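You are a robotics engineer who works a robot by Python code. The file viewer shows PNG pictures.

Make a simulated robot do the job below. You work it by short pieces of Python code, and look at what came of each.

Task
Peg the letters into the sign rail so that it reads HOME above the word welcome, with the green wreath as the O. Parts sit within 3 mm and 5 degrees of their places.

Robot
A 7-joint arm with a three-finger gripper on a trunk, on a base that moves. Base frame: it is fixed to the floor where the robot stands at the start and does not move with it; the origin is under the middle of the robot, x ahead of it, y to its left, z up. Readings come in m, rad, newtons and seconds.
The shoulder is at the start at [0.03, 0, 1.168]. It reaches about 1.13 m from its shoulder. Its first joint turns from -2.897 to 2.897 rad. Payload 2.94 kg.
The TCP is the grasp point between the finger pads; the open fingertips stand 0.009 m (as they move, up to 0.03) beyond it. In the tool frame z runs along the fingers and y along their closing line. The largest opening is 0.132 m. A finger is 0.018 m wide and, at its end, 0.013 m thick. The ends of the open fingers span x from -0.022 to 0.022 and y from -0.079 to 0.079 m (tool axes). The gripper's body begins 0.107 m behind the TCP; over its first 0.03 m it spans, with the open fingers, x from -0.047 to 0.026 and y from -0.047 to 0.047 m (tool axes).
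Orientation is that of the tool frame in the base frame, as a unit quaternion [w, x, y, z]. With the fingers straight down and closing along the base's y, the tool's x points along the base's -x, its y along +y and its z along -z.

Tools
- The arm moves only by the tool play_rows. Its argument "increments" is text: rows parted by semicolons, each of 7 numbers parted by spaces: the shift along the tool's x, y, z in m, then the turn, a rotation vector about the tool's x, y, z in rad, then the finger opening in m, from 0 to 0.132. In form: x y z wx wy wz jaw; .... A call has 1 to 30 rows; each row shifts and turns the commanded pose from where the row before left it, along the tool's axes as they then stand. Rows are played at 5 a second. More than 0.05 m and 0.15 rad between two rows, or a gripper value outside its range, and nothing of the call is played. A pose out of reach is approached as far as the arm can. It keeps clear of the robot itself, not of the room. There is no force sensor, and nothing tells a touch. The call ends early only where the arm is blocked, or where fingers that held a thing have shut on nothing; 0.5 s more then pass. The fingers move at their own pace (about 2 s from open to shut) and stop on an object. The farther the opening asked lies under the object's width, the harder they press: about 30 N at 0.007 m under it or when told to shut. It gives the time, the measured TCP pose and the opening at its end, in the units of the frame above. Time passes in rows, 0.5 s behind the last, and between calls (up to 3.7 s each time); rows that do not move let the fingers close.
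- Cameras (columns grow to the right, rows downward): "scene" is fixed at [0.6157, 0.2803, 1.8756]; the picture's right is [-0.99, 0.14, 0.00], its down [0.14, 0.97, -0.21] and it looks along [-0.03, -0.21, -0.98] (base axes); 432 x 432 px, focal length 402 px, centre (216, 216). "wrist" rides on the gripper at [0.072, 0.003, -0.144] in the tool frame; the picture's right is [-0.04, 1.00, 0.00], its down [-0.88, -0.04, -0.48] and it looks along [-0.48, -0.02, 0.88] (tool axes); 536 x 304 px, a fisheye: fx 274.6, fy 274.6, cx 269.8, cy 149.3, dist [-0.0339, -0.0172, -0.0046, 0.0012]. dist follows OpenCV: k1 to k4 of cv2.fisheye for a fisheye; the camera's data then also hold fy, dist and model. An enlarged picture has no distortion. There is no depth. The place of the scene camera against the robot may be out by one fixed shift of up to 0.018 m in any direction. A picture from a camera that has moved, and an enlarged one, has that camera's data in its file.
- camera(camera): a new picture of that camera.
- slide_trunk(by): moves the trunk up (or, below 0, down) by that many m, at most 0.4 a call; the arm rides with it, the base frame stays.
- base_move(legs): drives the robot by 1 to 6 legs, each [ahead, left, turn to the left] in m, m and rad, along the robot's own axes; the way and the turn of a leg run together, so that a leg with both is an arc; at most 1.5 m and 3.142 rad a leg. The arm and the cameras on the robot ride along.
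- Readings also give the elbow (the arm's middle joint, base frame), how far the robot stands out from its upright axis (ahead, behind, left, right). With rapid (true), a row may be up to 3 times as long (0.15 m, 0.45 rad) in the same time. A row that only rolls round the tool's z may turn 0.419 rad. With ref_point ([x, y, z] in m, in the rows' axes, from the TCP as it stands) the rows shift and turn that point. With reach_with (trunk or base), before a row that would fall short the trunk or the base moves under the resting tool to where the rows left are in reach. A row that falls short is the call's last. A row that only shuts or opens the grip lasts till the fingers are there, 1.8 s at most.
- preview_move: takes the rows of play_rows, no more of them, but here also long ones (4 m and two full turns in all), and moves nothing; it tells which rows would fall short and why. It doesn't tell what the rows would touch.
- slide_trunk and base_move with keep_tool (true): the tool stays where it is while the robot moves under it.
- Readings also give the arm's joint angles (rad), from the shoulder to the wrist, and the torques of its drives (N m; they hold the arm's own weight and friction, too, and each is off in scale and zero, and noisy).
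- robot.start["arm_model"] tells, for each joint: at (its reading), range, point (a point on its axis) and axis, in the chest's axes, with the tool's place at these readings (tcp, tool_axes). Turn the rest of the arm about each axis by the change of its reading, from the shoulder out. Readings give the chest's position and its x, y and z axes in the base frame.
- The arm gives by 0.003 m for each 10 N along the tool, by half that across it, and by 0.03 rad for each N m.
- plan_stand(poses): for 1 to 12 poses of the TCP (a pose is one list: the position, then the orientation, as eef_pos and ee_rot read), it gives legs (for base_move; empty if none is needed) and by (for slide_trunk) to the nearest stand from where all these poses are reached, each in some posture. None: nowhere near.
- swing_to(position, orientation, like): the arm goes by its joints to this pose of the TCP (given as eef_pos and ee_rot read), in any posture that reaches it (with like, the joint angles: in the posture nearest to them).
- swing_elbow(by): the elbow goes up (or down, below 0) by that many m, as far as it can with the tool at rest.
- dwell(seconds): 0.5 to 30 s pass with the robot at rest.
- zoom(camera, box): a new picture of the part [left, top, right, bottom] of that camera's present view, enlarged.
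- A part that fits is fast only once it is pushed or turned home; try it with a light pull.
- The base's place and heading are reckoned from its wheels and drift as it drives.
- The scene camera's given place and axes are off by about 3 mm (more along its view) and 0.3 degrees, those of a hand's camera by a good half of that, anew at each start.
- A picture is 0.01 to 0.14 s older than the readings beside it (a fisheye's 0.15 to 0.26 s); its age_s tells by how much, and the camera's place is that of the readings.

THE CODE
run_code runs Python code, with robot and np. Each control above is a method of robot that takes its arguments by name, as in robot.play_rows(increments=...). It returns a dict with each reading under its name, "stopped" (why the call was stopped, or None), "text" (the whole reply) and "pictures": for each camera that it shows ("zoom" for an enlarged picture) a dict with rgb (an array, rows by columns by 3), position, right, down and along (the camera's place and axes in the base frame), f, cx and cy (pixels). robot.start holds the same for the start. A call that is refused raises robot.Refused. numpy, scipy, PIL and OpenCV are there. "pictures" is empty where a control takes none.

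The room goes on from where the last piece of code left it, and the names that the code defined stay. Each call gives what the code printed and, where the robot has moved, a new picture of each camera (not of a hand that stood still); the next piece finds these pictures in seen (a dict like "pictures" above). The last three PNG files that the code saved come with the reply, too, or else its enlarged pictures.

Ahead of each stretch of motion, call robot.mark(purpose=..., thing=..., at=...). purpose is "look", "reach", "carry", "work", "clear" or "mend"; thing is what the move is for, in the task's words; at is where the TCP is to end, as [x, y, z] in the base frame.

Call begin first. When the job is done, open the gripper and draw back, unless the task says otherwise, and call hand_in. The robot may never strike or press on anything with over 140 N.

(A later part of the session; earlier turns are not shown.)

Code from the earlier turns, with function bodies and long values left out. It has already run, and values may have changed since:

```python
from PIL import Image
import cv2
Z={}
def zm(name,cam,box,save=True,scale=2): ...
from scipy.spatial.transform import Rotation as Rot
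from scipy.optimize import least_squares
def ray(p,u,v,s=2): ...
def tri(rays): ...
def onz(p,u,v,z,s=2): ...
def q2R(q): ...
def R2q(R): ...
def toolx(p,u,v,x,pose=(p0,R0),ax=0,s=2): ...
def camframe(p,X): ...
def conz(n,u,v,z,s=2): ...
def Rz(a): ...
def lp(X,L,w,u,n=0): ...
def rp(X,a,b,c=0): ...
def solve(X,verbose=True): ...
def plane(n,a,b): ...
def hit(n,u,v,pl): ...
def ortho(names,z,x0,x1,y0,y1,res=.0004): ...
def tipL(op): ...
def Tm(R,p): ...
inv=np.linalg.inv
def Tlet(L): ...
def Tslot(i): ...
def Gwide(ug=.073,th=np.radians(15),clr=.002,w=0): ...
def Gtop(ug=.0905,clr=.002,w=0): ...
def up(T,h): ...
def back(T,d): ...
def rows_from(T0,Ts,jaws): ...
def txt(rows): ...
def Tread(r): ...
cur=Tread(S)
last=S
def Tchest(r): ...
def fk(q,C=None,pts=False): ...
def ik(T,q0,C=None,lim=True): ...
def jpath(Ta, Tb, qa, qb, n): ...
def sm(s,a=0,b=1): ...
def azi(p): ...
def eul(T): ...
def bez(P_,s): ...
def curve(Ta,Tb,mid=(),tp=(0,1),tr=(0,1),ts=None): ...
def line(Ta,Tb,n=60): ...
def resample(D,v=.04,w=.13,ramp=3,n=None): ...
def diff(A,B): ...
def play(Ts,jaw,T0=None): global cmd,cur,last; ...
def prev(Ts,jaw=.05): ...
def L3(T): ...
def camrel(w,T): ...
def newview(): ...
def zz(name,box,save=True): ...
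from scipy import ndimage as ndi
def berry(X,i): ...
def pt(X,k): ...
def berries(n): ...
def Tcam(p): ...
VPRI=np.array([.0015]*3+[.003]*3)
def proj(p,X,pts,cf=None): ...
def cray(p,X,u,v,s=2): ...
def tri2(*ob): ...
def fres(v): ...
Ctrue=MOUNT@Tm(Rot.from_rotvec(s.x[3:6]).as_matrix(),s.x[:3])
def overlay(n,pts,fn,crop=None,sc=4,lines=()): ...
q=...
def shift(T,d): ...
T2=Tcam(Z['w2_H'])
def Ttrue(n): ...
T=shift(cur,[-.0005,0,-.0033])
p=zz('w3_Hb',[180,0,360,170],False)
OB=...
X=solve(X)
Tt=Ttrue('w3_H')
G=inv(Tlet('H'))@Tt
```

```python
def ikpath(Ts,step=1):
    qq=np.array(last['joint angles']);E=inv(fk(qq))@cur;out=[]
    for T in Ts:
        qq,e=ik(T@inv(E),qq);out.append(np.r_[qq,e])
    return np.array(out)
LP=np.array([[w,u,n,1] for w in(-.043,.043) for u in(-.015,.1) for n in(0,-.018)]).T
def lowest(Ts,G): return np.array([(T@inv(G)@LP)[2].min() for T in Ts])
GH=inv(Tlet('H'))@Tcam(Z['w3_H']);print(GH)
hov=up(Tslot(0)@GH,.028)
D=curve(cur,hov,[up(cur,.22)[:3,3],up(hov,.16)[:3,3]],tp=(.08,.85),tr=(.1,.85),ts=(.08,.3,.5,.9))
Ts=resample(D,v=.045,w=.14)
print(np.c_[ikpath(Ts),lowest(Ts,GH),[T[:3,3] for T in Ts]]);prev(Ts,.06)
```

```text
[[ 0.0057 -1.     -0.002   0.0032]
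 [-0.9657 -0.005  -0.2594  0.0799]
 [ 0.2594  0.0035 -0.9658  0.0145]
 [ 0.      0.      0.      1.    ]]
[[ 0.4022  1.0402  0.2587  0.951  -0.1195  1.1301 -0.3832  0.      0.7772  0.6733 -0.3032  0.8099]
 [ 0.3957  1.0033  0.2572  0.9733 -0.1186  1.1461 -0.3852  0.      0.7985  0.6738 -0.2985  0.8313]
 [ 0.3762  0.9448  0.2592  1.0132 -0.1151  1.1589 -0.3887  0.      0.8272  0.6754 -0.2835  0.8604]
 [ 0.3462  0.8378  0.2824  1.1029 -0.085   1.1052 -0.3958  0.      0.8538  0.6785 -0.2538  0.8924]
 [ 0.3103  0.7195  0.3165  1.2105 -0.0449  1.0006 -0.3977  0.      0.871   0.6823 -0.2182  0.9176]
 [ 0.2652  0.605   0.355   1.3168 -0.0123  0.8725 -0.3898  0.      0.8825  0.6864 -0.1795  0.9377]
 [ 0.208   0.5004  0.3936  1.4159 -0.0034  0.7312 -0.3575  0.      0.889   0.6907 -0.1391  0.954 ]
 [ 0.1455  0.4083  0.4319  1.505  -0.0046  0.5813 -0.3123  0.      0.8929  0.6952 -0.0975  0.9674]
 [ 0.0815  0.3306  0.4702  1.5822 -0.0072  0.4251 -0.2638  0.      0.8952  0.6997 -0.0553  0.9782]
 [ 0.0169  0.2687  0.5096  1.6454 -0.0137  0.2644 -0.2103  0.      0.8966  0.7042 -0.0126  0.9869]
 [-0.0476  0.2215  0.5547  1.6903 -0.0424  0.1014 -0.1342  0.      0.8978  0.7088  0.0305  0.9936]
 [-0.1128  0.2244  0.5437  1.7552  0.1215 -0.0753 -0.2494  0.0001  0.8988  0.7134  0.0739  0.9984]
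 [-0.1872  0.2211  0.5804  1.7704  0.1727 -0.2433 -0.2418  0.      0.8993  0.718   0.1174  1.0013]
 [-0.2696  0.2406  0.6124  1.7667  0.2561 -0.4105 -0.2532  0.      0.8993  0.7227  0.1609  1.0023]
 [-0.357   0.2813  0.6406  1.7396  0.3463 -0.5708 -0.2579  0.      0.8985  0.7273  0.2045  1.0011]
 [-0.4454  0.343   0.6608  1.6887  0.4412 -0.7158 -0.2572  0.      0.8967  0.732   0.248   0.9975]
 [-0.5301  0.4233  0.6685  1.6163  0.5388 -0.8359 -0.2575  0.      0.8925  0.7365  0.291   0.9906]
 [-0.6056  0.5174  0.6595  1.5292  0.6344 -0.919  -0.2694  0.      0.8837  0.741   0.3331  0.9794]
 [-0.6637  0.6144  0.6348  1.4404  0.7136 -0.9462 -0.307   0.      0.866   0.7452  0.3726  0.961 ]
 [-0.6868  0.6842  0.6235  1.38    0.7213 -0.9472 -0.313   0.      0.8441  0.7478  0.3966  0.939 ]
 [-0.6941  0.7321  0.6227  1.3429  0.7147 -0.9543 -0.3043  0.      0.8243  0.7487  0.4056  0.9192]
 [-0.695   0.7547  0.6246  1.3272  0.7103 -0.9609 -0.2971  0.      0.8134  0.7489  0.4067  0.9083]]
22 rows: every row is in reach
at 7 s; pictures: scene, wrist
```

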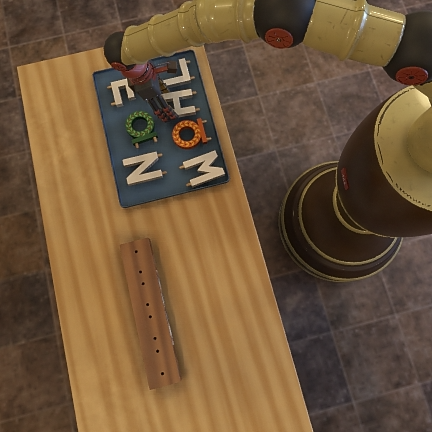

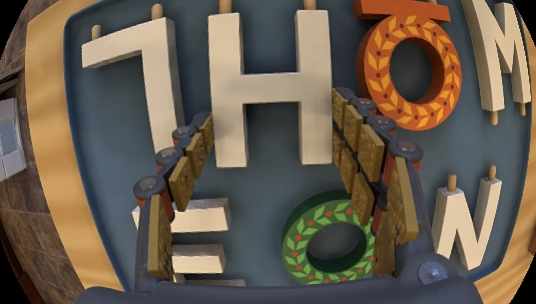

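```python
D=curve(cur,hov,[up(cur,.12)[:3,3],up(cur,.22)[:3,3],up(hov,.15)[:3,3]],tp=(.12,.88),tr=(.12,.88),ts=(.12,.4,.64,.93))
Ts=resample(D,v=.045,w=.14,ramp=4);Ts.append(Ts[-1])
J=ikpath(Ts);print(np.abs(np.diff(J,axis=0)).max(0),lowest(Ts,GH))
pv=robot.preview_move(increments=txt(rows_from(cur,Ts,[.06]*30)))['text'];print(pv)
assert pv.startswith('every')
robot.mark(purpose='carry',thing='letter H',at=L3(Tslot(0)@GH))
r=play(Ts,.06)
newview();zz('w4_H',[180,0,360,170],False);zz('w4_a',[130,0,410,100]);zz('s4_g',[125,320,205,400])
```

```text
[0.0884 0.1581 0.0528 0.1424 0.1264 0.1827 0.0806 0.    ] [0.7748 0.792  0.8176 0.8464 0.8665 0.8759 0.8813 0.8848 0.8875 0.89   0.8924 0.8949 0.8972 0.899  0.8996 0.8984 0.8957 0.8911 0.8835 0.8712 0.8555
 0.8376 0.8219 0.8134 0.8134]
every row is in reach
time: 10.8
eef_pos: [0.7122, 0.0535, 0.9958]
ee_rot: [0.42, -0.061, 0.906, 0.003]
opening: 0.0761
joint angles: [-0.08, 0.127, 0.73, 1.74, 0.016, -0.326, -0.068]
joint torques: [-1.65, -26.75, -21.78, -9.68, 0.1, -1.77, -0.01]
elbow: [0.253, 0.0172, 1.508]
out of reach, approached as far as the arm can: row 14 (row 14: joint 3 at its end (1 is at the shoulder); short by 0.043 m and 0.105 rad)
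joints allow a turn about the tool's z of: [5.934, -5.76]
trunk travel left (down, up): [-0.232, 0.308]
robot x, y, heading: [-0.0008, 0.0009, -0.001]
stands out: [0.744, 0.27, 0.276, 0.27]
chest position: [0.0054, 0.0018, 1.1662]
chest axes: [[1.0, 0.0, -0.0045], [0.0, 1.0, -0.0012], [0.0045, 0.0012, 1.0]]
stopped None | read-cmd mm/deg [ -36.66 -353.23   87.52   -5.14   24.94   -0.59]
w4_H (536, 536, 3) 688.1 267.1 462.9
w4_a (536, 536, 3) 407.6 267.4 447.8
s4_g (432, 432, 3) 2172.5 491.4 -561.6
at 11 s; pictures: scene, wrist, w4_a.png, s4_g.png
```

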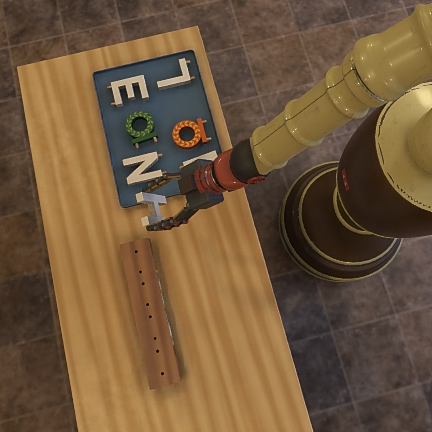

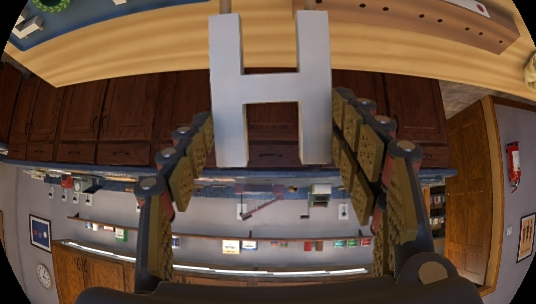

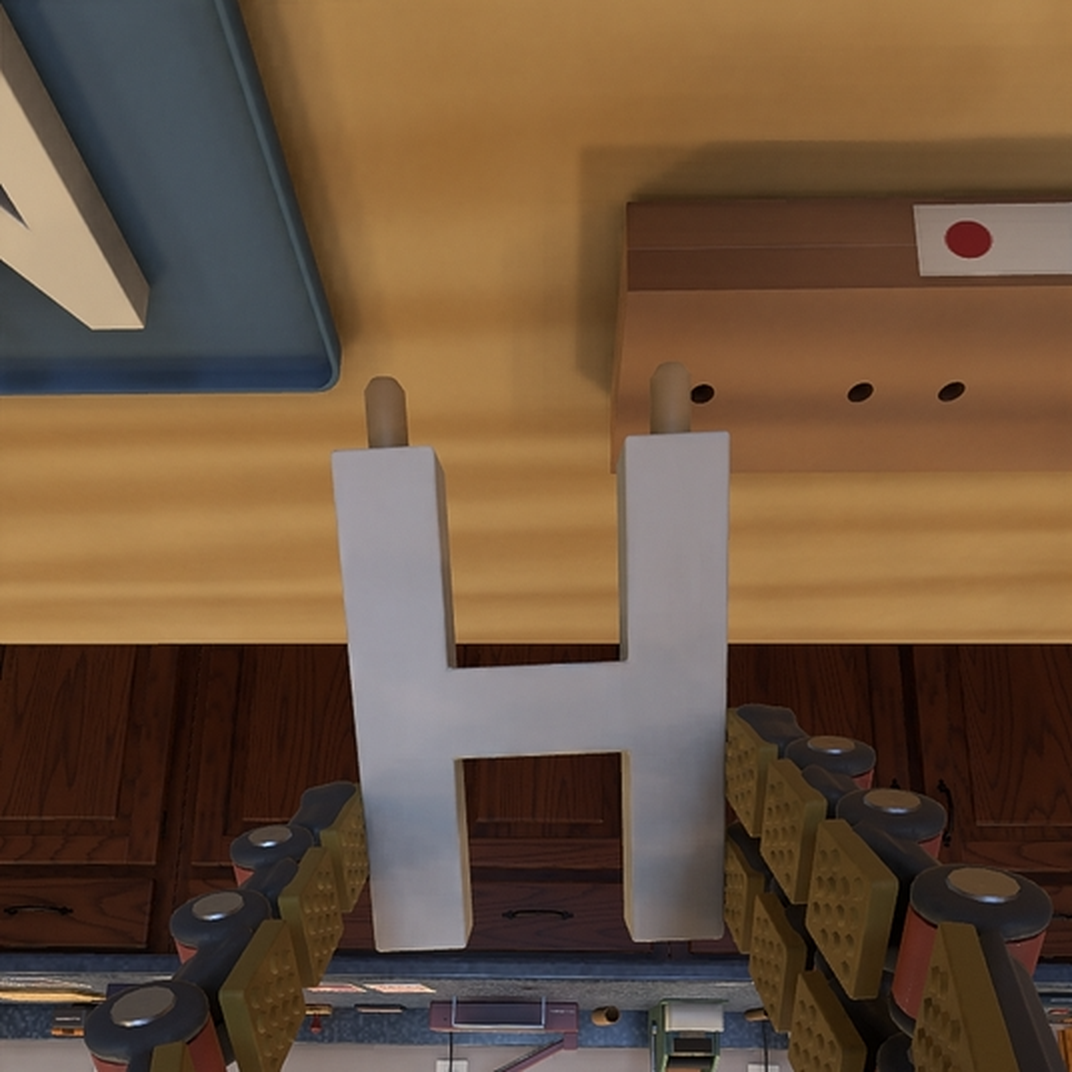

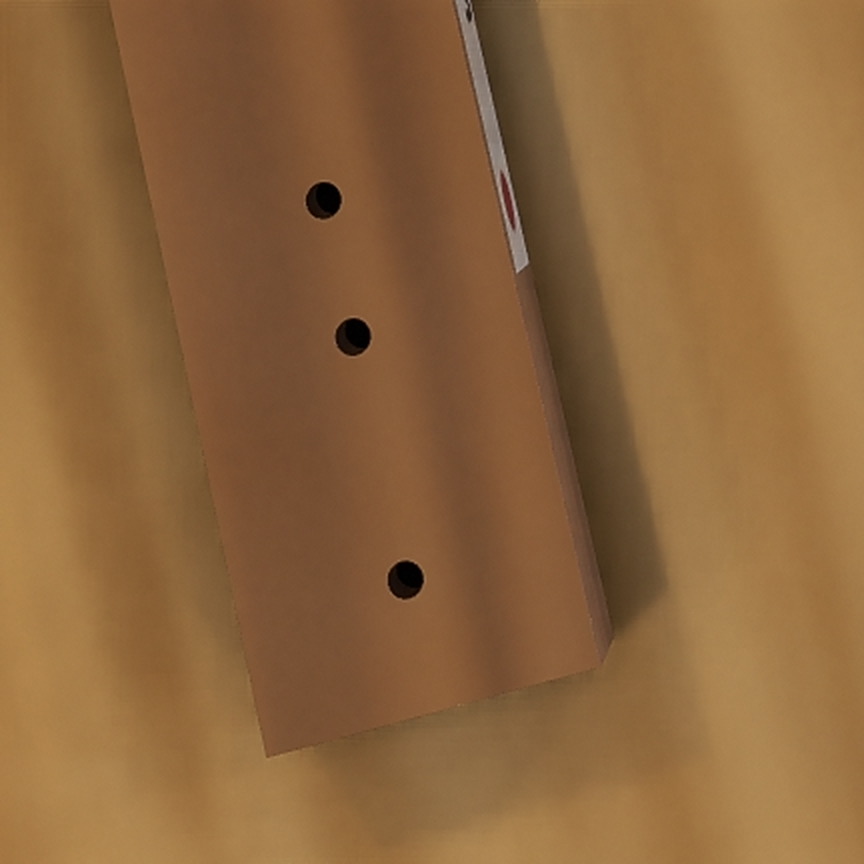

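```python
zz('w4_r',[330,0,536,90],False)
D=curve(cur,hov,[up(hov,.09)[:3,3]],tp=(0,.8),tr=(0,.85),ts=(0,.1,.1,.9))
Ts=resample(D,v=.045,w=.14,ramp=3);Ts.append(Ts[-1])
J=ikpath(Ts);print(np.abs(np.diff(J,axis=0)).max(0),lowest(Ts,GH))
def go(Ts,jaw):
    pv=robot.preview_move(increments=txt(rows_from(cur,Ts,[jaw]*30 if np.isscalar(jaw) else jaw)))['text'];print(len(Ts),pv)
    assert pv.startswith('every');return play(Ts,jaw)
r=go(Ts,.06)
newview();zz('w5_H',[180,0,360,170],False);zz('w5_a',[130,0,410,100]);zz('s5_g',[125,320,205,400])
```

```text
w4_r (536, 536, 3) 279.1 -62.7 598.3
[0.086  0.1156 0.0201 0.0973 0.1337 0.1293 0.0622 0.    ] [0.8943 0.8943 0.894  0.8925 0.8898 0.8857 0.8802 0.8728 0.8607 0.8426 0.824  0.8134 0.8134]
13 every row is in reach
time: 14.2
eef_pos: [0.7481, 0.4075, 0.9092]
ee_rot: [0.609, -0.047, 0.791, 0.033]
opening: 0.0761
joint angles: [-0.688, 0.681, 0.742, 1.257, 0.705, -0.941, -0.304]
joint torques: [-1.67, -36.84, -23.32, -8.97, -0.46, -2.01, 0.06]
elbow: [0.3125, 0.2363, 1.3346]
joints allow a turn about the tool's z of: [3.491, -2.618]
trunk travel left (down, up): [-0.232, 0.308]
robot x, y, heading: [-0.0008, 0.0009, -0.001]
stands out: [0.782, 0.27, 0.465, 0.27]
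chest position: [0.0062, 0.0056, 1.1661]
chest axes: [[1.0, 0.0, -0.005], [0.0, 1.0, -0.0044], [0.005, 0.0044, 1.0]]
stopped None | read-cmd mm/deg [-0.76  0.77  0.92  0.02 -0.21  0.14]
w5_H (536, 536, 3) 688.1 267.1 462.9
w5_a (536, 536, 3) 407.6 267.4 447.8
s5_g (432, 432, 3) 2172.5 491.4 -561.6
at 14 s; pictures: scene, wrist, w5_a.png, s5_g.png
```

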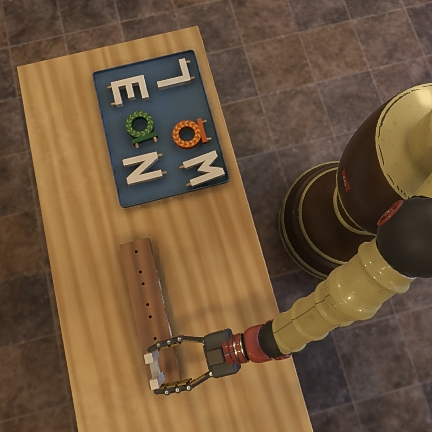

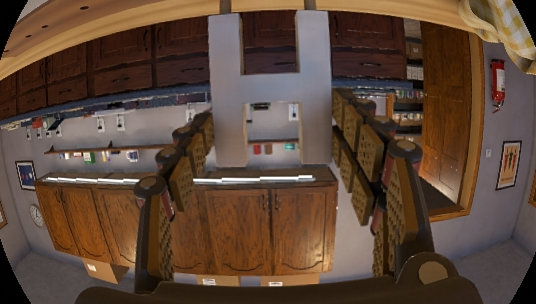

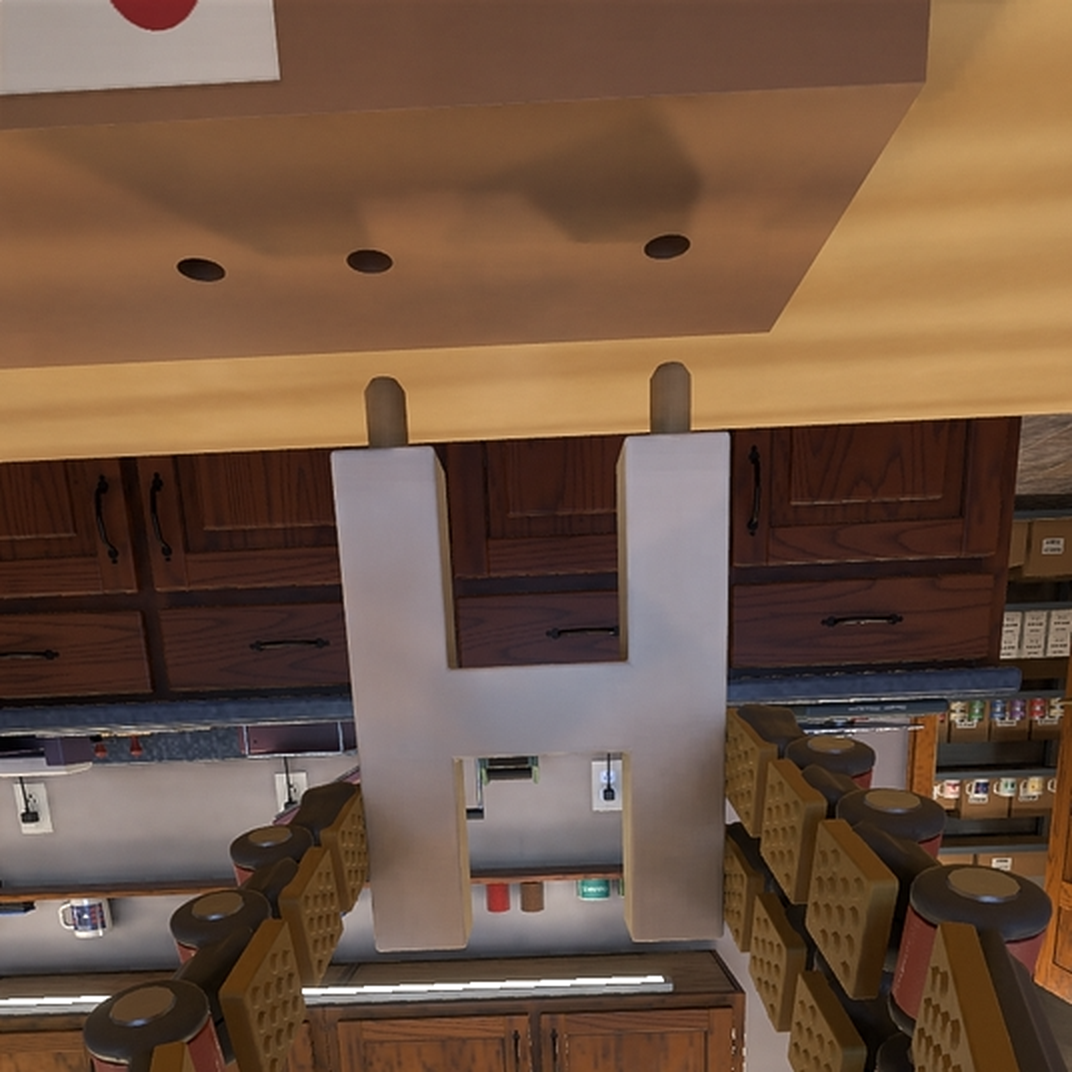

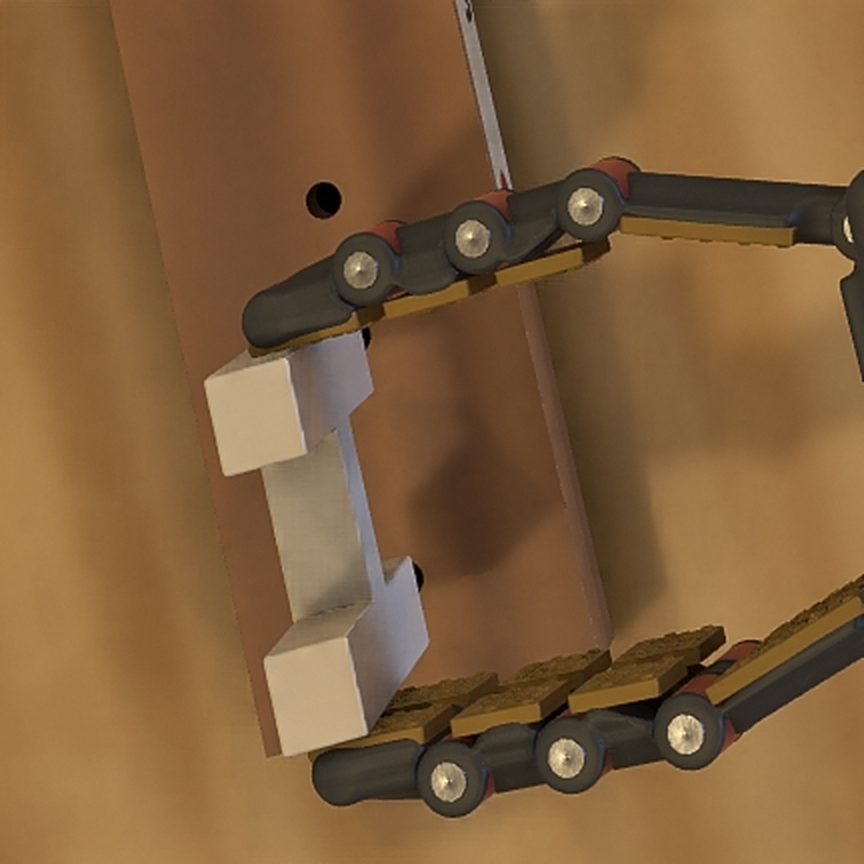

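```python
def hole(n,u,v,r=30):
    # dark blob near (u,v) in the doubled picture; gives its centre in the same units
    im=Z[n]['rgb'].astype(float)[...,0];x,y=int(u/2),int(v/2)
    x0,y0=max(0,x-r),max(0,y-r);sub=im[y0:y+r,x0:x+r]
    sub=cv2.resize(sub,None,fx=4,fy=4,interpolation=cv2.INTER_LINEAR)
    bg=np.median(sub);m=sub<bg*.72;lab,k=ndi.label(m)
    cs=[(ndi.center_of_mass(lab==i),(lab==i).sum()) for i in range(1,k+1)]
    cs=[c for c,a in cs if a>200]
    c=min(cs,key=lambda c:(c[1]/4+x0-x)**2+(c[0]/4+y0-y)**2)
    return 2*((c[1]+.5)/4+x0)-.5,2*((c[0]+.5)/4+y0)-.5
OB2=[]
for k,n,u,v in OB:
    if k[0]=='h':
        a=hole(n,u,v,16);print(k,n,np.array(a)-[u,v]);u,v=a
    OB2.append((k,n,u,v))
OB=[o for o in OB2 if not(o[0]=='r_br' and o[1]=='w_f2')]
X['v5']=np.zeros(6)
OB+=[(k,'w5_a',*hole('w5_a',u,v,18)) for k,u,v in(('h1',667,246),('h2',369,261),('h3',201,269))]+[('r_fl','w5_a',925,82),('r_bl','w5_a',771,331)]
OB+=[(k,'s4_g',*hole('s4_g',u,v,18)) for k,u,v in(('h1',405,579),('h2',353,337),('h3',323,200))]
Image.fromarray(Z['w5_H']['rgb']).resize((1072,1072),Image.LANCZOS).save('a.png')
zz('w5_r',[20,0,200,70]);zz('w5_p',[195,0,340,14])
```

```text
h1 s_r2 [-0.1309 -0.0267]
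h1 w_r [ 0.0535 -0.6906]
h2 s_r2 [-0.2075  0.0069]
h2 w_r [0.0563 0.2594]
h3 s_r2 [-0.3938 -0.2186]
h3 w_r [ 0.0023 -0.1057]
h4 s_r2 [-0.4417 -0.1082]
h4 w_r [-0.1337  0.0215]
h8 s_r1 [0.1878 0.1492]
h7 s_r1 [-0.1716  0.1395]
h6 s_r1 [-0.255 -0.051]
h5 s_r1 [-0.309  -0.1684]
h8 w1_M [-0.3907  0.2659]
h7 w1_M [0.102  0.1588]
w5_r (536, 536, 3) 285.8 612.7 612.7
w5_p (536, 536, 3) 870.8 276.9 780.9
at 14 s; pictures: a.png, w5_r.png, w5_p.png
```

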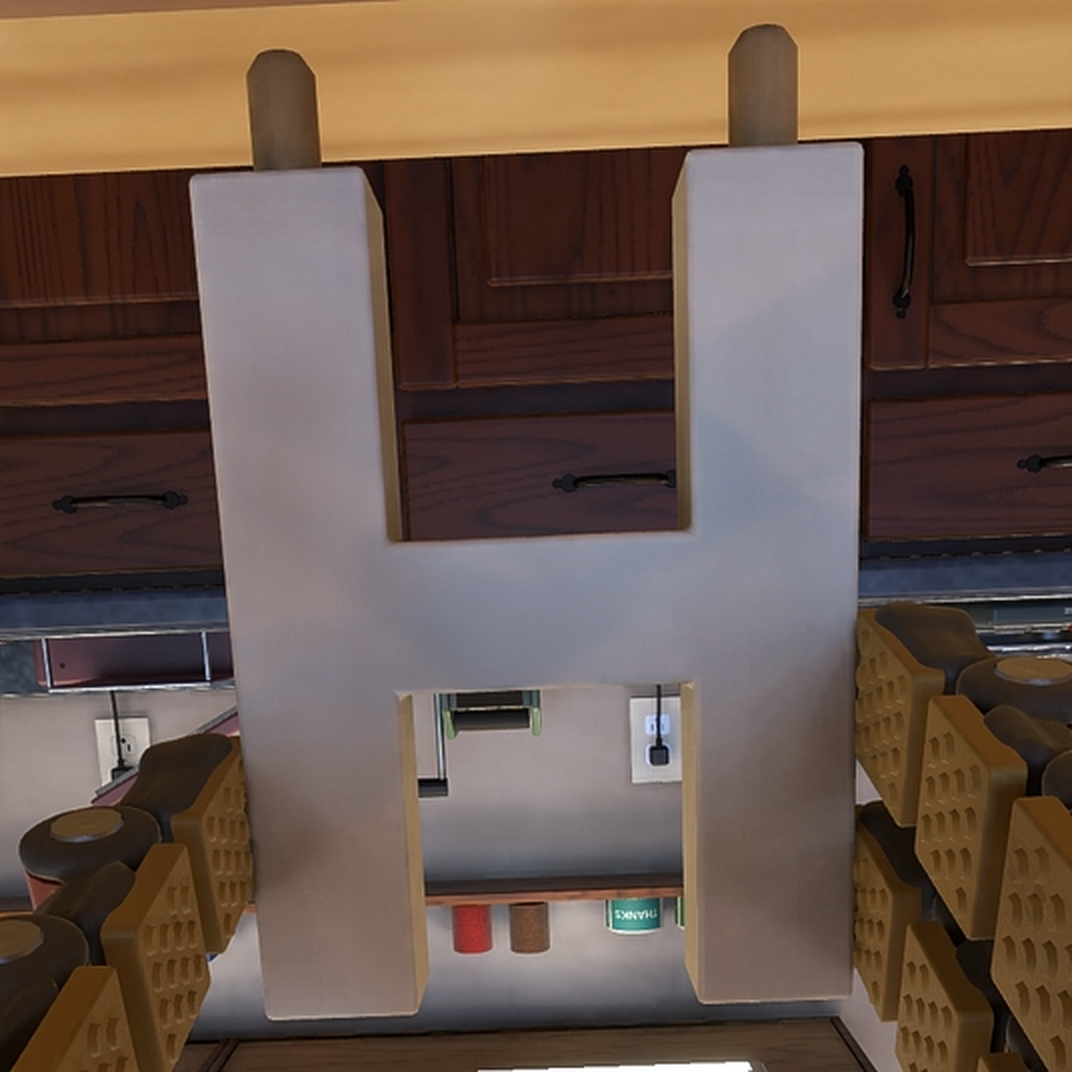

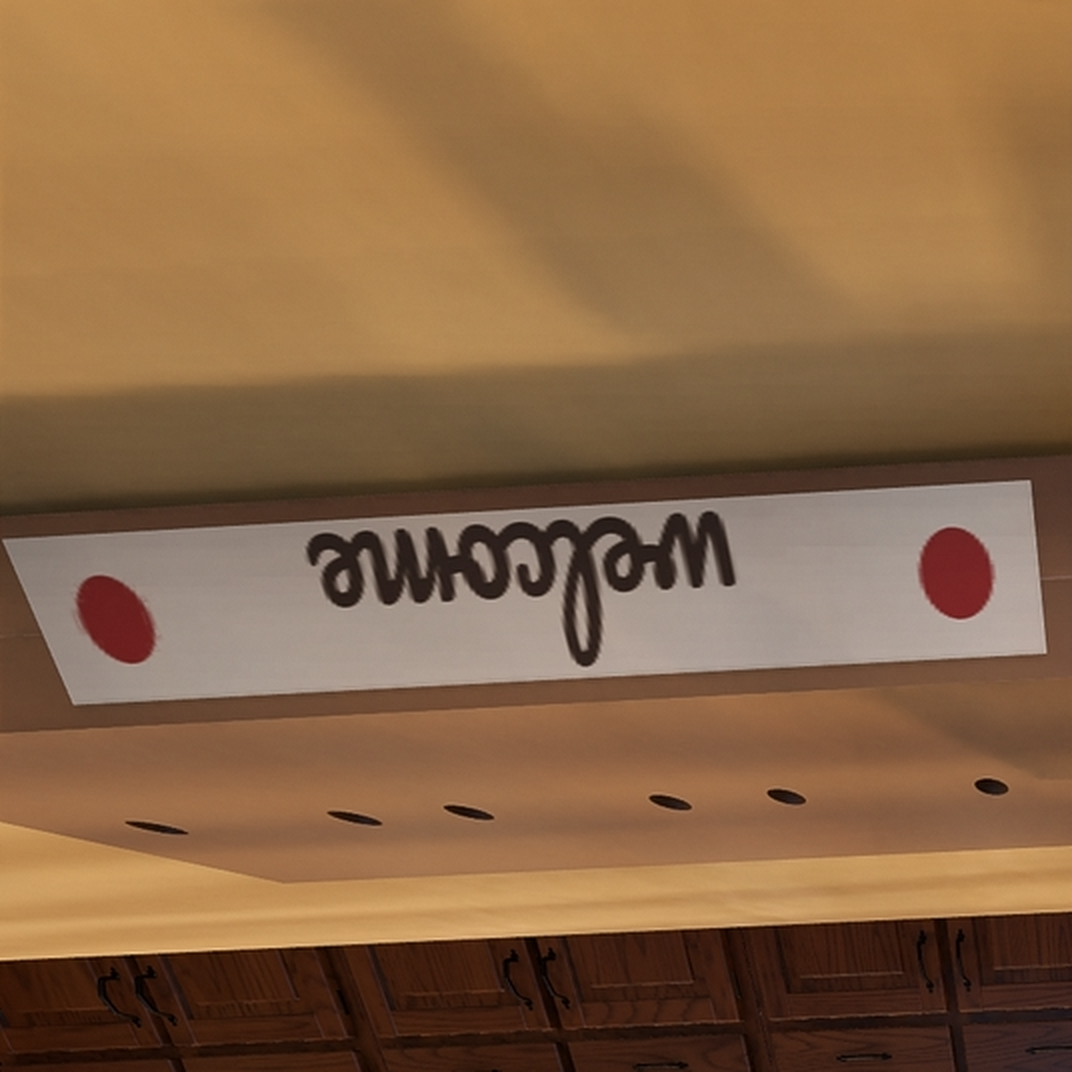

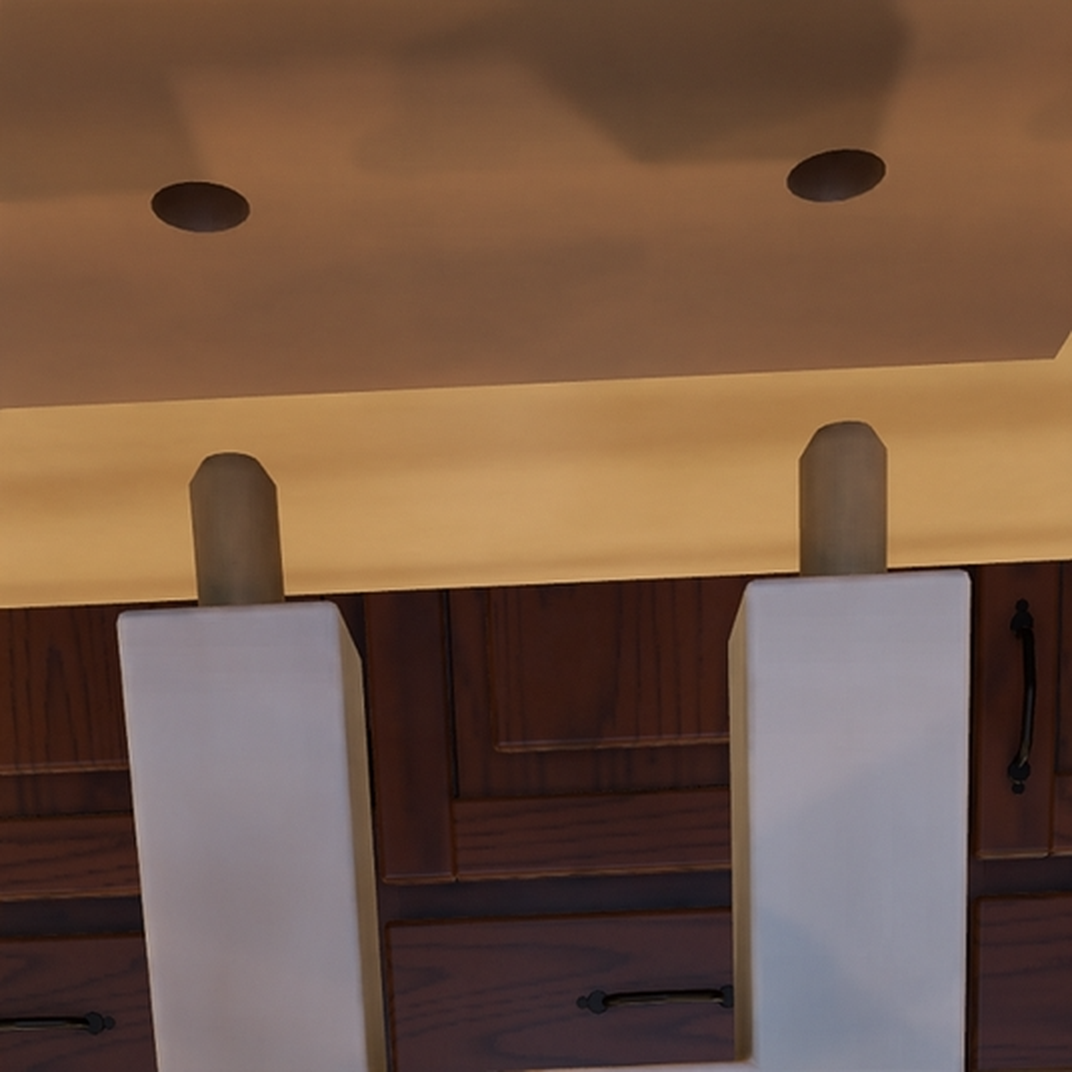

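```python
X['peg']=np.array([.0125])
def lpt(X,c):
    W,Hh,St,T=X['dim']
    if c[0]=='p': return np.array([X['rdim'][1]/2*(1 if c[1]=='r' else -1),-X['peg'][0],-T/2])
    if c[0]=='y': return berry(X,int(c[1:]))
    return np.array([(W/2-(St if '2' in c else 0))*(1 if c[1]=='r' else -1),Hh if c[0]=='t' else 0,-T if c.endswith('_') else 0])
def TslotX(X,i):
    return Tm(Rz(X['rail'][3])@np.array([[1,0,0],[0,0,-1],[0,1,0]]),rp(X,(i-1.5)*X['rdim'][0],-X['dim'][3]/2))
SL={'H':0,'O':1,'M':2,'E':3}
TIP=np.array([0,-.015,-.0086])
def Theld(X,key):
    # key like 'qH5': shift of the midpoint of the peg tips (right, up, front) and turn, against the seated pose
    v=X[key];R=Rot.from_rotvec(v[3:]).as_matrix();return TslotX(X,SL[key[1]])@Tm(R,v[:3]+TIP-R@TIP)
_pt2=pt
def pt(X,k):
    if k[0]=='q':
        key,c=k.split(':');return (Theld(X,key)@np.r_[lpt(X,c),1])[:3]
    if k[1:3]=='_p': return lp(X,k[0],*lpt(X,k[2:]))
    return _pt2(X,k)
OB+=[(k,'w5_p',*hole('w5_p',u,v,34)) for k,u,v in(('h1',836,175),('h2',200,207))]
OB+=[(k,'w5_r',*hole('w5_r',u,v,22)) for k,u,v in(('h3',991,787),('h4',786,796),('h5',670,802),('h6',468,812))]
X['qH5']=np.array([0,.028,0,0,0,0.])
def add(key,n,**kw): OB.extend([(key+':'+c,n,*uv) for c,uv in kw.items()])
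add('qH5','w5_H',br=(189,175),br2=(363,166),bl2=(688,149),bl=(863,141),tr=(265,1021),tr2=(416,1016),tl2=(699,1005),tl=(852,1000))
add('qH5','w5_p',br=(116,611),bl=(971,569),pr=(233,486),pl=(843,454.5))
add('qH5','s5_g',tr=(288,356),tr_=(204,381),tr2=(308,452),tr2_=(225,477),tl2=(347,636),tl2_=(264,660),tl=(367,734),tl_=(283,757),br2=(374,391),bl2=(411,556),bl=(429,640))
X=solve(X)
```

```text
sT [-0.0067  0.0116 -0.0035] +- [0.002  0.0019 0.004 ]
sR [ 0.0038 -0.001  -0.0009] +- [0.0016 0.002  0.0016]
wT [0.0005 0.0006 0.0035] +- [0.0012 0.001  0.0013]
wR [-0.0011 -0.0014  0.0009] +- [0.0017 0.0016 0.0016]
zt [0.7821] +- [0.0013]
dim [0.0754 0.0994 0.0195 0.0172] +- [0.0002 0.0002 0.0001 0.0001]
rdim [0.0878 0.0558 0.379  0.0796 0.0347] +- [0.0002 0.0001 0.0008 0.0003 0.0003]
H [ 0.5937 -0.3049 -1.5298] +- [0.0009 0.0012 0.0018]
M [ 0.6399 -0.0794  1.7979] +- [0.0009 0.0012 0.0021]
E [ 0.8267 -0.3607  1.6887] +- [0.0011 0.0014 0.0021]
N [ 0.7162 -0.1219 -1.4619] +- [0.0009 0.0012 0.0022]
L [ 0.5969 -0.4097 -1.4604] +- [0.001  0.0013 0.0023]
rail [ 0.7864  0.2823  0.798  -1.4611] +- [0.0012 0.0015 0.0013 0.0017]
v0 [-0.0005  0.0002  0.001  -0.0007  0.0012  0.0007] +- [0.0009 0.0008 0.001  0.0015 0.0019 0.0014]
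O [ 0.7482 -0.2013 -2.9209] +- [0.001  0.0013 0.0033]
v1 [ 0.0004  0.0007 -0.0022  0.0016 -0.0035  0.0017] +- [0.0008 0.0007 0.0009 0.0016 0.0018 0.0015]
ring [0.052  0.0328 0.0821] +- [0.0002 0.0001 0.0032]
wf [ 0.0026 -0.0017  0.0004] +- [0.0029 0.0015 0.0024]
sf [-0.003   0.0013 -0.0003] +- [0.0034 0.0027 0.0023]
v2 [ 0.0007  0.      0.0013 -0.0012  0.0003  0.0008] +- [0.0008 0.0007 0.0009 0.0026 0.0026 0.0016]
v3 [-0.0007  0.0001 -0.0017 -0.0007  0.0008 -0.0028] +- [0.0008 0.0007 0.0009 0.0026 0.0026 0.0016]
v5 [ 0.0003 -0.0004  0.0007  0.0028 -0.0001 -0.0011] +- [0.0013 0.0013 0.0012 0.0017 0.0022 0.0021]
peg [0.0123] +- [0.0001]
qH5 [-0.0008  0.0339 -0.0011  0.0003  0.0025  0.0025] +- [0.0001 0.0001 0.0002 0.0025 0.0021 0.0011]
rms 0.7800896663334629
('H_tl', 's_H', 205, 595) [ 0.2929 -2.2699]
('L_bl', 'w_rim2', 872, 401) [-2.3773 -2.3873]
('E_tr', 'w1_EO', 364, 277) [-0.7272  2.8148]
('M_br', 'w1_M', 728, 682) [-0.7162 -3.4533]
('qH5:bl', 's5_g', 429, 640) [0.2535 3.6619]
at 14 s; pictures: none, as the robot has not moved
```

```python
OB=[o for o in OB if (o[0],o[1]) not in(('qH5:bl','s5_g'),('M_br','w1_M'))]
def target(key,h,off=(0,0,0)):
    Tw=TslotX(X,SL[key[1]])@Tm(np.eye(3),np.array([0,h,0])+off)
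    return Tw@inv(Theld(X,key))@cur
T=target('qH5',.0175);print(diff(T,cur))
Ts=resample(line(cur,T),v=.008,ramp=1);r=play(Ts+[T],.06)
newview();zz('w6_H',[180,0,360,170],False);zz('w6_a',[130,0,410,100],False);zz('w6_r',[20,0,200,70],False);zz('w6_p',[195,0,340,14]);zz('s6_g',[125,320,205,400])
```

```text
[ -0.92  -1.11 -16.42   0.14   0.03  -0.15]
time: 15.5
eef_pos: [0.7479, 0.4077, 0.8913]
ee_rot: [0.608, -0.047, 0.792, 0.034]
opening: 0.0761
joint angles: [-0.688, 0.714, 0.747, 1.234, 0.696, -0.955, -0.291]
joint torques: [-1.33, -36.26, -23.42, -8.32, -0.51, -1.99, 0.14]
elbow: [0.3195, 0.2389, 1.3217]
joints allow a turn about the tool's z of: [3.491, -2.618]
trunk travel left (down, up): [-0.232, 0.308]
robot x, y, heading: [-0.0008, 0.0009, -0.001]
stands out: [0.782, 0.27, 0.465, 0.27]
chest position: [0.0062, 0.0055, 1.1661]
chest axes: [[1.0, 0.0, -0.0051], [0.0, 1.0, -0.0044], [0.0051, 0.0044, 1.0]]
stopped None | read-cmd mm/deg [ 0.72  1.31 -1.48 -0.06  0.13  0.21]
w6_H (536, 536, 3) 688.1 267.1 462.9
w6_a (536, 536, 3) 407.6 267.4 447.8
w6_r (536, 536, 3) 285.8 612.7 612.7
w6_p (536, 536, 3) 870.8 276.9 780.9
s6_g (432, 432, 3) 2172.5 491.4 -561.6
at 15 s; pictures: scene, wrist, w6_p.png, s6_g.png
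```

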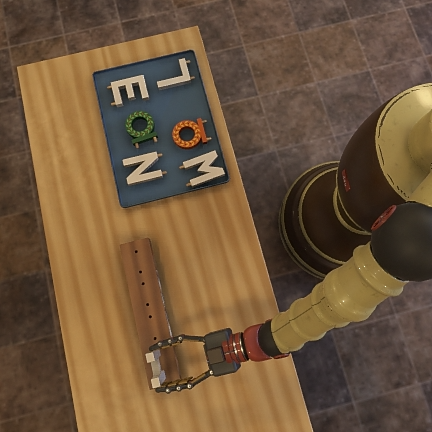

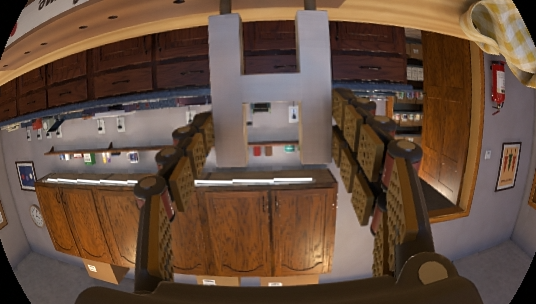

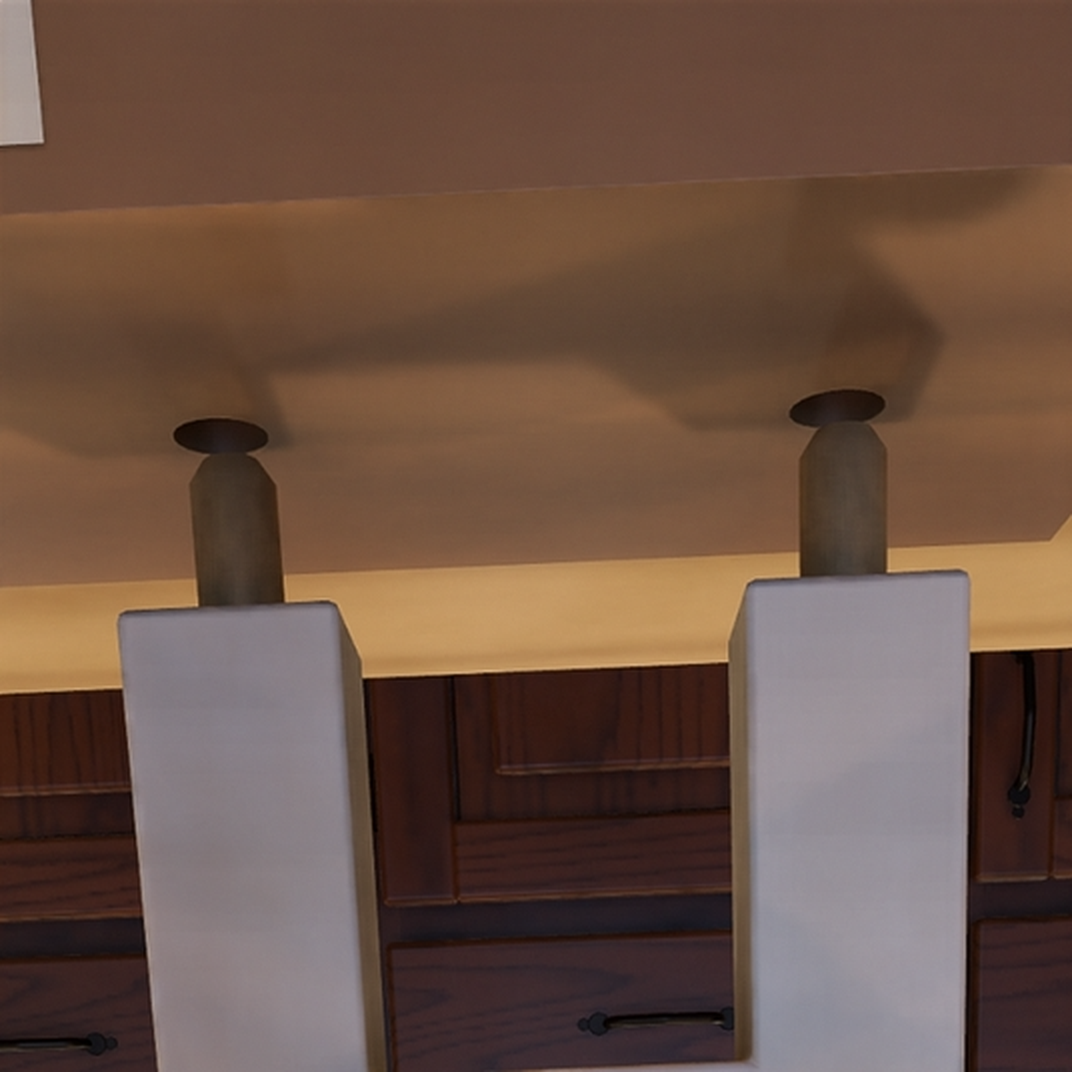

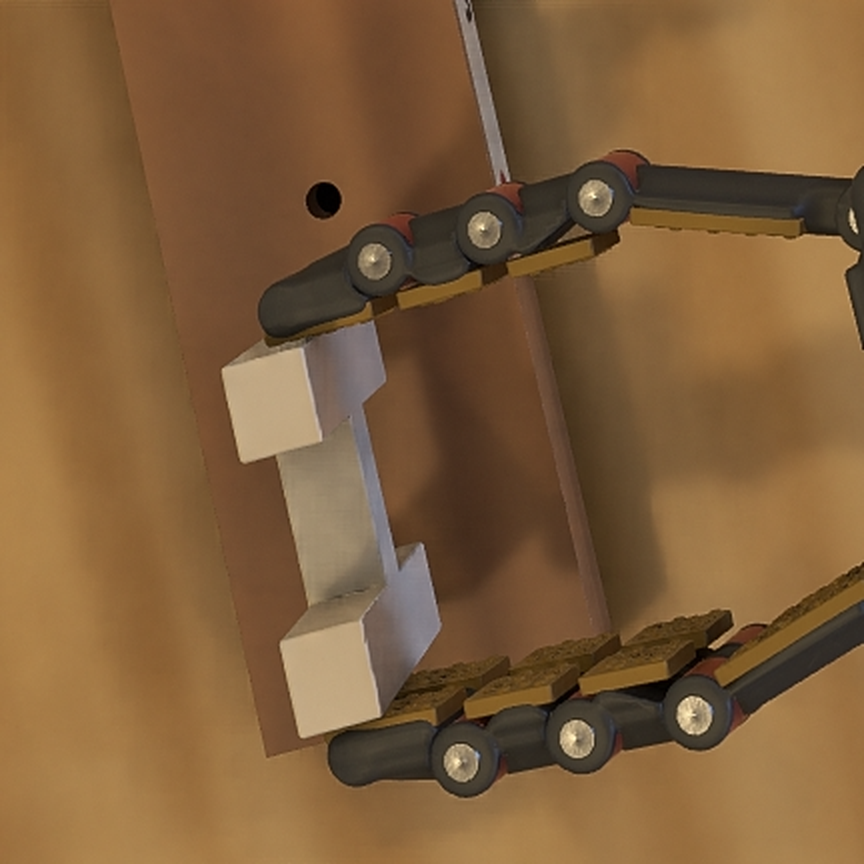

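```python
def lsolve(keys,ob,verbose=True):
    sz=[len(X[k]) for k in keys]
    def un(v): Y=dict(X);Y.update(zip(keys,np.split(v,np.cumsum(sz)[:-1])));return Y
    def res(v):
        Y=un(v);r=[];cf={}
        for k,n,u,vv in ob:
            if n not in cf: cf[n]=camframe(Z[n],Y)
            r+=list((proj(Z[n],Y,pt(Y,k),cf[n])[0]-[(u+.5)/2,(vv+.5)/2])/.5)
        for k in keys:
            if k[0]=='v': r+=list(Y[k]/VPRI)
        return np.array(r)
    s=least_squares(res,np.concatenate([X[k] for k in keys]),x_scale=.01,loss='soft_l1',f_scale=2)
    X.update(un(s.x));sd=un(np.sqrt(np.diag(np.linalg.pinv(s.jac.T@s.jac))))
    for k in keys: print(k,X[k],'+-',sd[k])
    r=s.fun[:2*len(ob)].reshape(-1,2);print('rms',np.sqrt((r**2).mean()))
    for o,e in zip(ob,r):
        if np.abs(e).max()>2.2: print(o,e)
n0=len(OB)
X['v6']=X['v5'].copy();X['qH6']=np.array([0,.018,0,0,0,0.])
OB+=[('h1','w6_p',837,408),('h2','w6_p',220.5,436)]
add('qH6','w6_H',br=(189,175),br2=(363,166),bl2=(688,149),bl=(863,141),tr=(265,1021),tr2=(416,1016),tl2=(699,1005),tl=(852,1000))
add('qH6','w6_p',br=(116,611),bl=(971,569),pr=(233,486),pl=(843,454.5))
add('qH6','s6_g',tr=(303,346),tr_=(221,369),tr2=(323,440),tr2_=(241,464),tl2=(362,621),tl2_=(280,644),tl=(382,717),tl_=(300,739),br2=(386,379),bl2=(423,542))
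lsolve(['v6','qH6'],OB[n0:])
def autoholes(n,ks,r=20):
    out=[]
    for k in ks:
        u,v=proj(Z[n],X,pt(X,k))[0]*2-.5;a=hole(n,u,v,r);out.append((k,n,*a));print(k,n,np.array(a)-[u,v])
    return out
OB+=autoholes('w6_r',['h3','h4','h5','h6'])+autoholes('w6_a',['h3'])
lsolve(['v6','qH6'],OB[n0:])
```

```text
v6 [ 0.0016  0.0001  0.0005 -0.0016  0.0013 -0.0015] +- [0.0002 0.0001 0.0001 0.0009 0.0022 0.0023]
qH6 [-0.0007  0.0161 -0.0005 -0.0006  0.0029  0.0046] +- [0.0001 0.0001 0.0002 0.0017 0.0022 0.0009]
rms 0.7473043269619528
h3 w6_r [0.2871 0.5477]
h4 w6_r [-0.1912  0.5714]
h5 w6_r [-0.1437  0.6465]
h6 w6_r [-0.2423  0.8321]
h3 w6_a [-0.0222  0.3299]
v6 [ 0.0016  0.      0.0004 -0.0011  0.0012 -0.0015] +- [0.0002 0.0001 0.0001 0.0007 0.0021 0.0012]
qH6 [-0.0007  0.0161 -0.0005 -0.0005  0.0029  0.0042] +- [0.0001 0.0001 0.0002 0.0017 0.002  0.0008]
rms 0.6969884837854641
at 15 s; pictures: none, as the robot has not moved
```

```python
Ta=target('qH6',.0152);Tb=target('qH6',-.0005)
robot.mark(purpose='work',thing='letter H',at=L3(Tb))
Ts=[Ta]+resample(line(Ta,Tb),v=.003,ramp=1)+[Tb]
r=play(Ts,.06)
newview();zz('w7_H',[180,0,360,170],False);zz('w7_a',[130,0,410,100]);zz('w7_r',[20,0,200,70],False);zz('w7_p',[195,0,340,14]);zz('s7_g',[125,320,205,400])
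```

```text
time: 17.3
eef_pos: [0.748, 0.407, 0.8757]
ee_rot: [0.609, -0.044, 0.791, 0.034]
opening: 0.0761
joint angles: [-0.688, 0.749, 0.749, 1.211, 0.698, -0.967, -0.279]
joint torques: [-2.07, -34.12, -21.59, -7.92, -0.35, -1.31, 0.12]
elbow: [0.3199, 0.2403, 1.3041]
joints allow a turn about the tool's z of: [3.665, -2.793]
trunk travel left (down, up): [-0.232, 0.308]
robot x, y, heading: [-0.0008, 0.0009, -0.001]
stands out: [0.781, 0.27, 0.463, 0.27]
chest position: [0.0058, 0.0052, 1.1662]
chest axes: [[1.0, -0.0001, -0.0047], [0.0001, 1.0, -0.0041], [0.0047, 0.0041, 1.0]]
stopped None | read-cmd mm/deg [ 0.56  0.37  0.98 -0.02 -0.15 -0.1 ]
w7_H (536, 536, 3) 688.1 267.1 462.9
w7_a (536, 536, 3) 407.6 267.4 447.8
w7_r (536, 536, 3) 285.8 612.7 612.7
w7_p (536, 536, 3) 870.8 276.9 780.9
s7_g (432, 432, 3) 2172.5 491.4 -561.6
at 17 s; pictures: scene, wrist, w7_a.png, w7_p.png, s7_g.png
```

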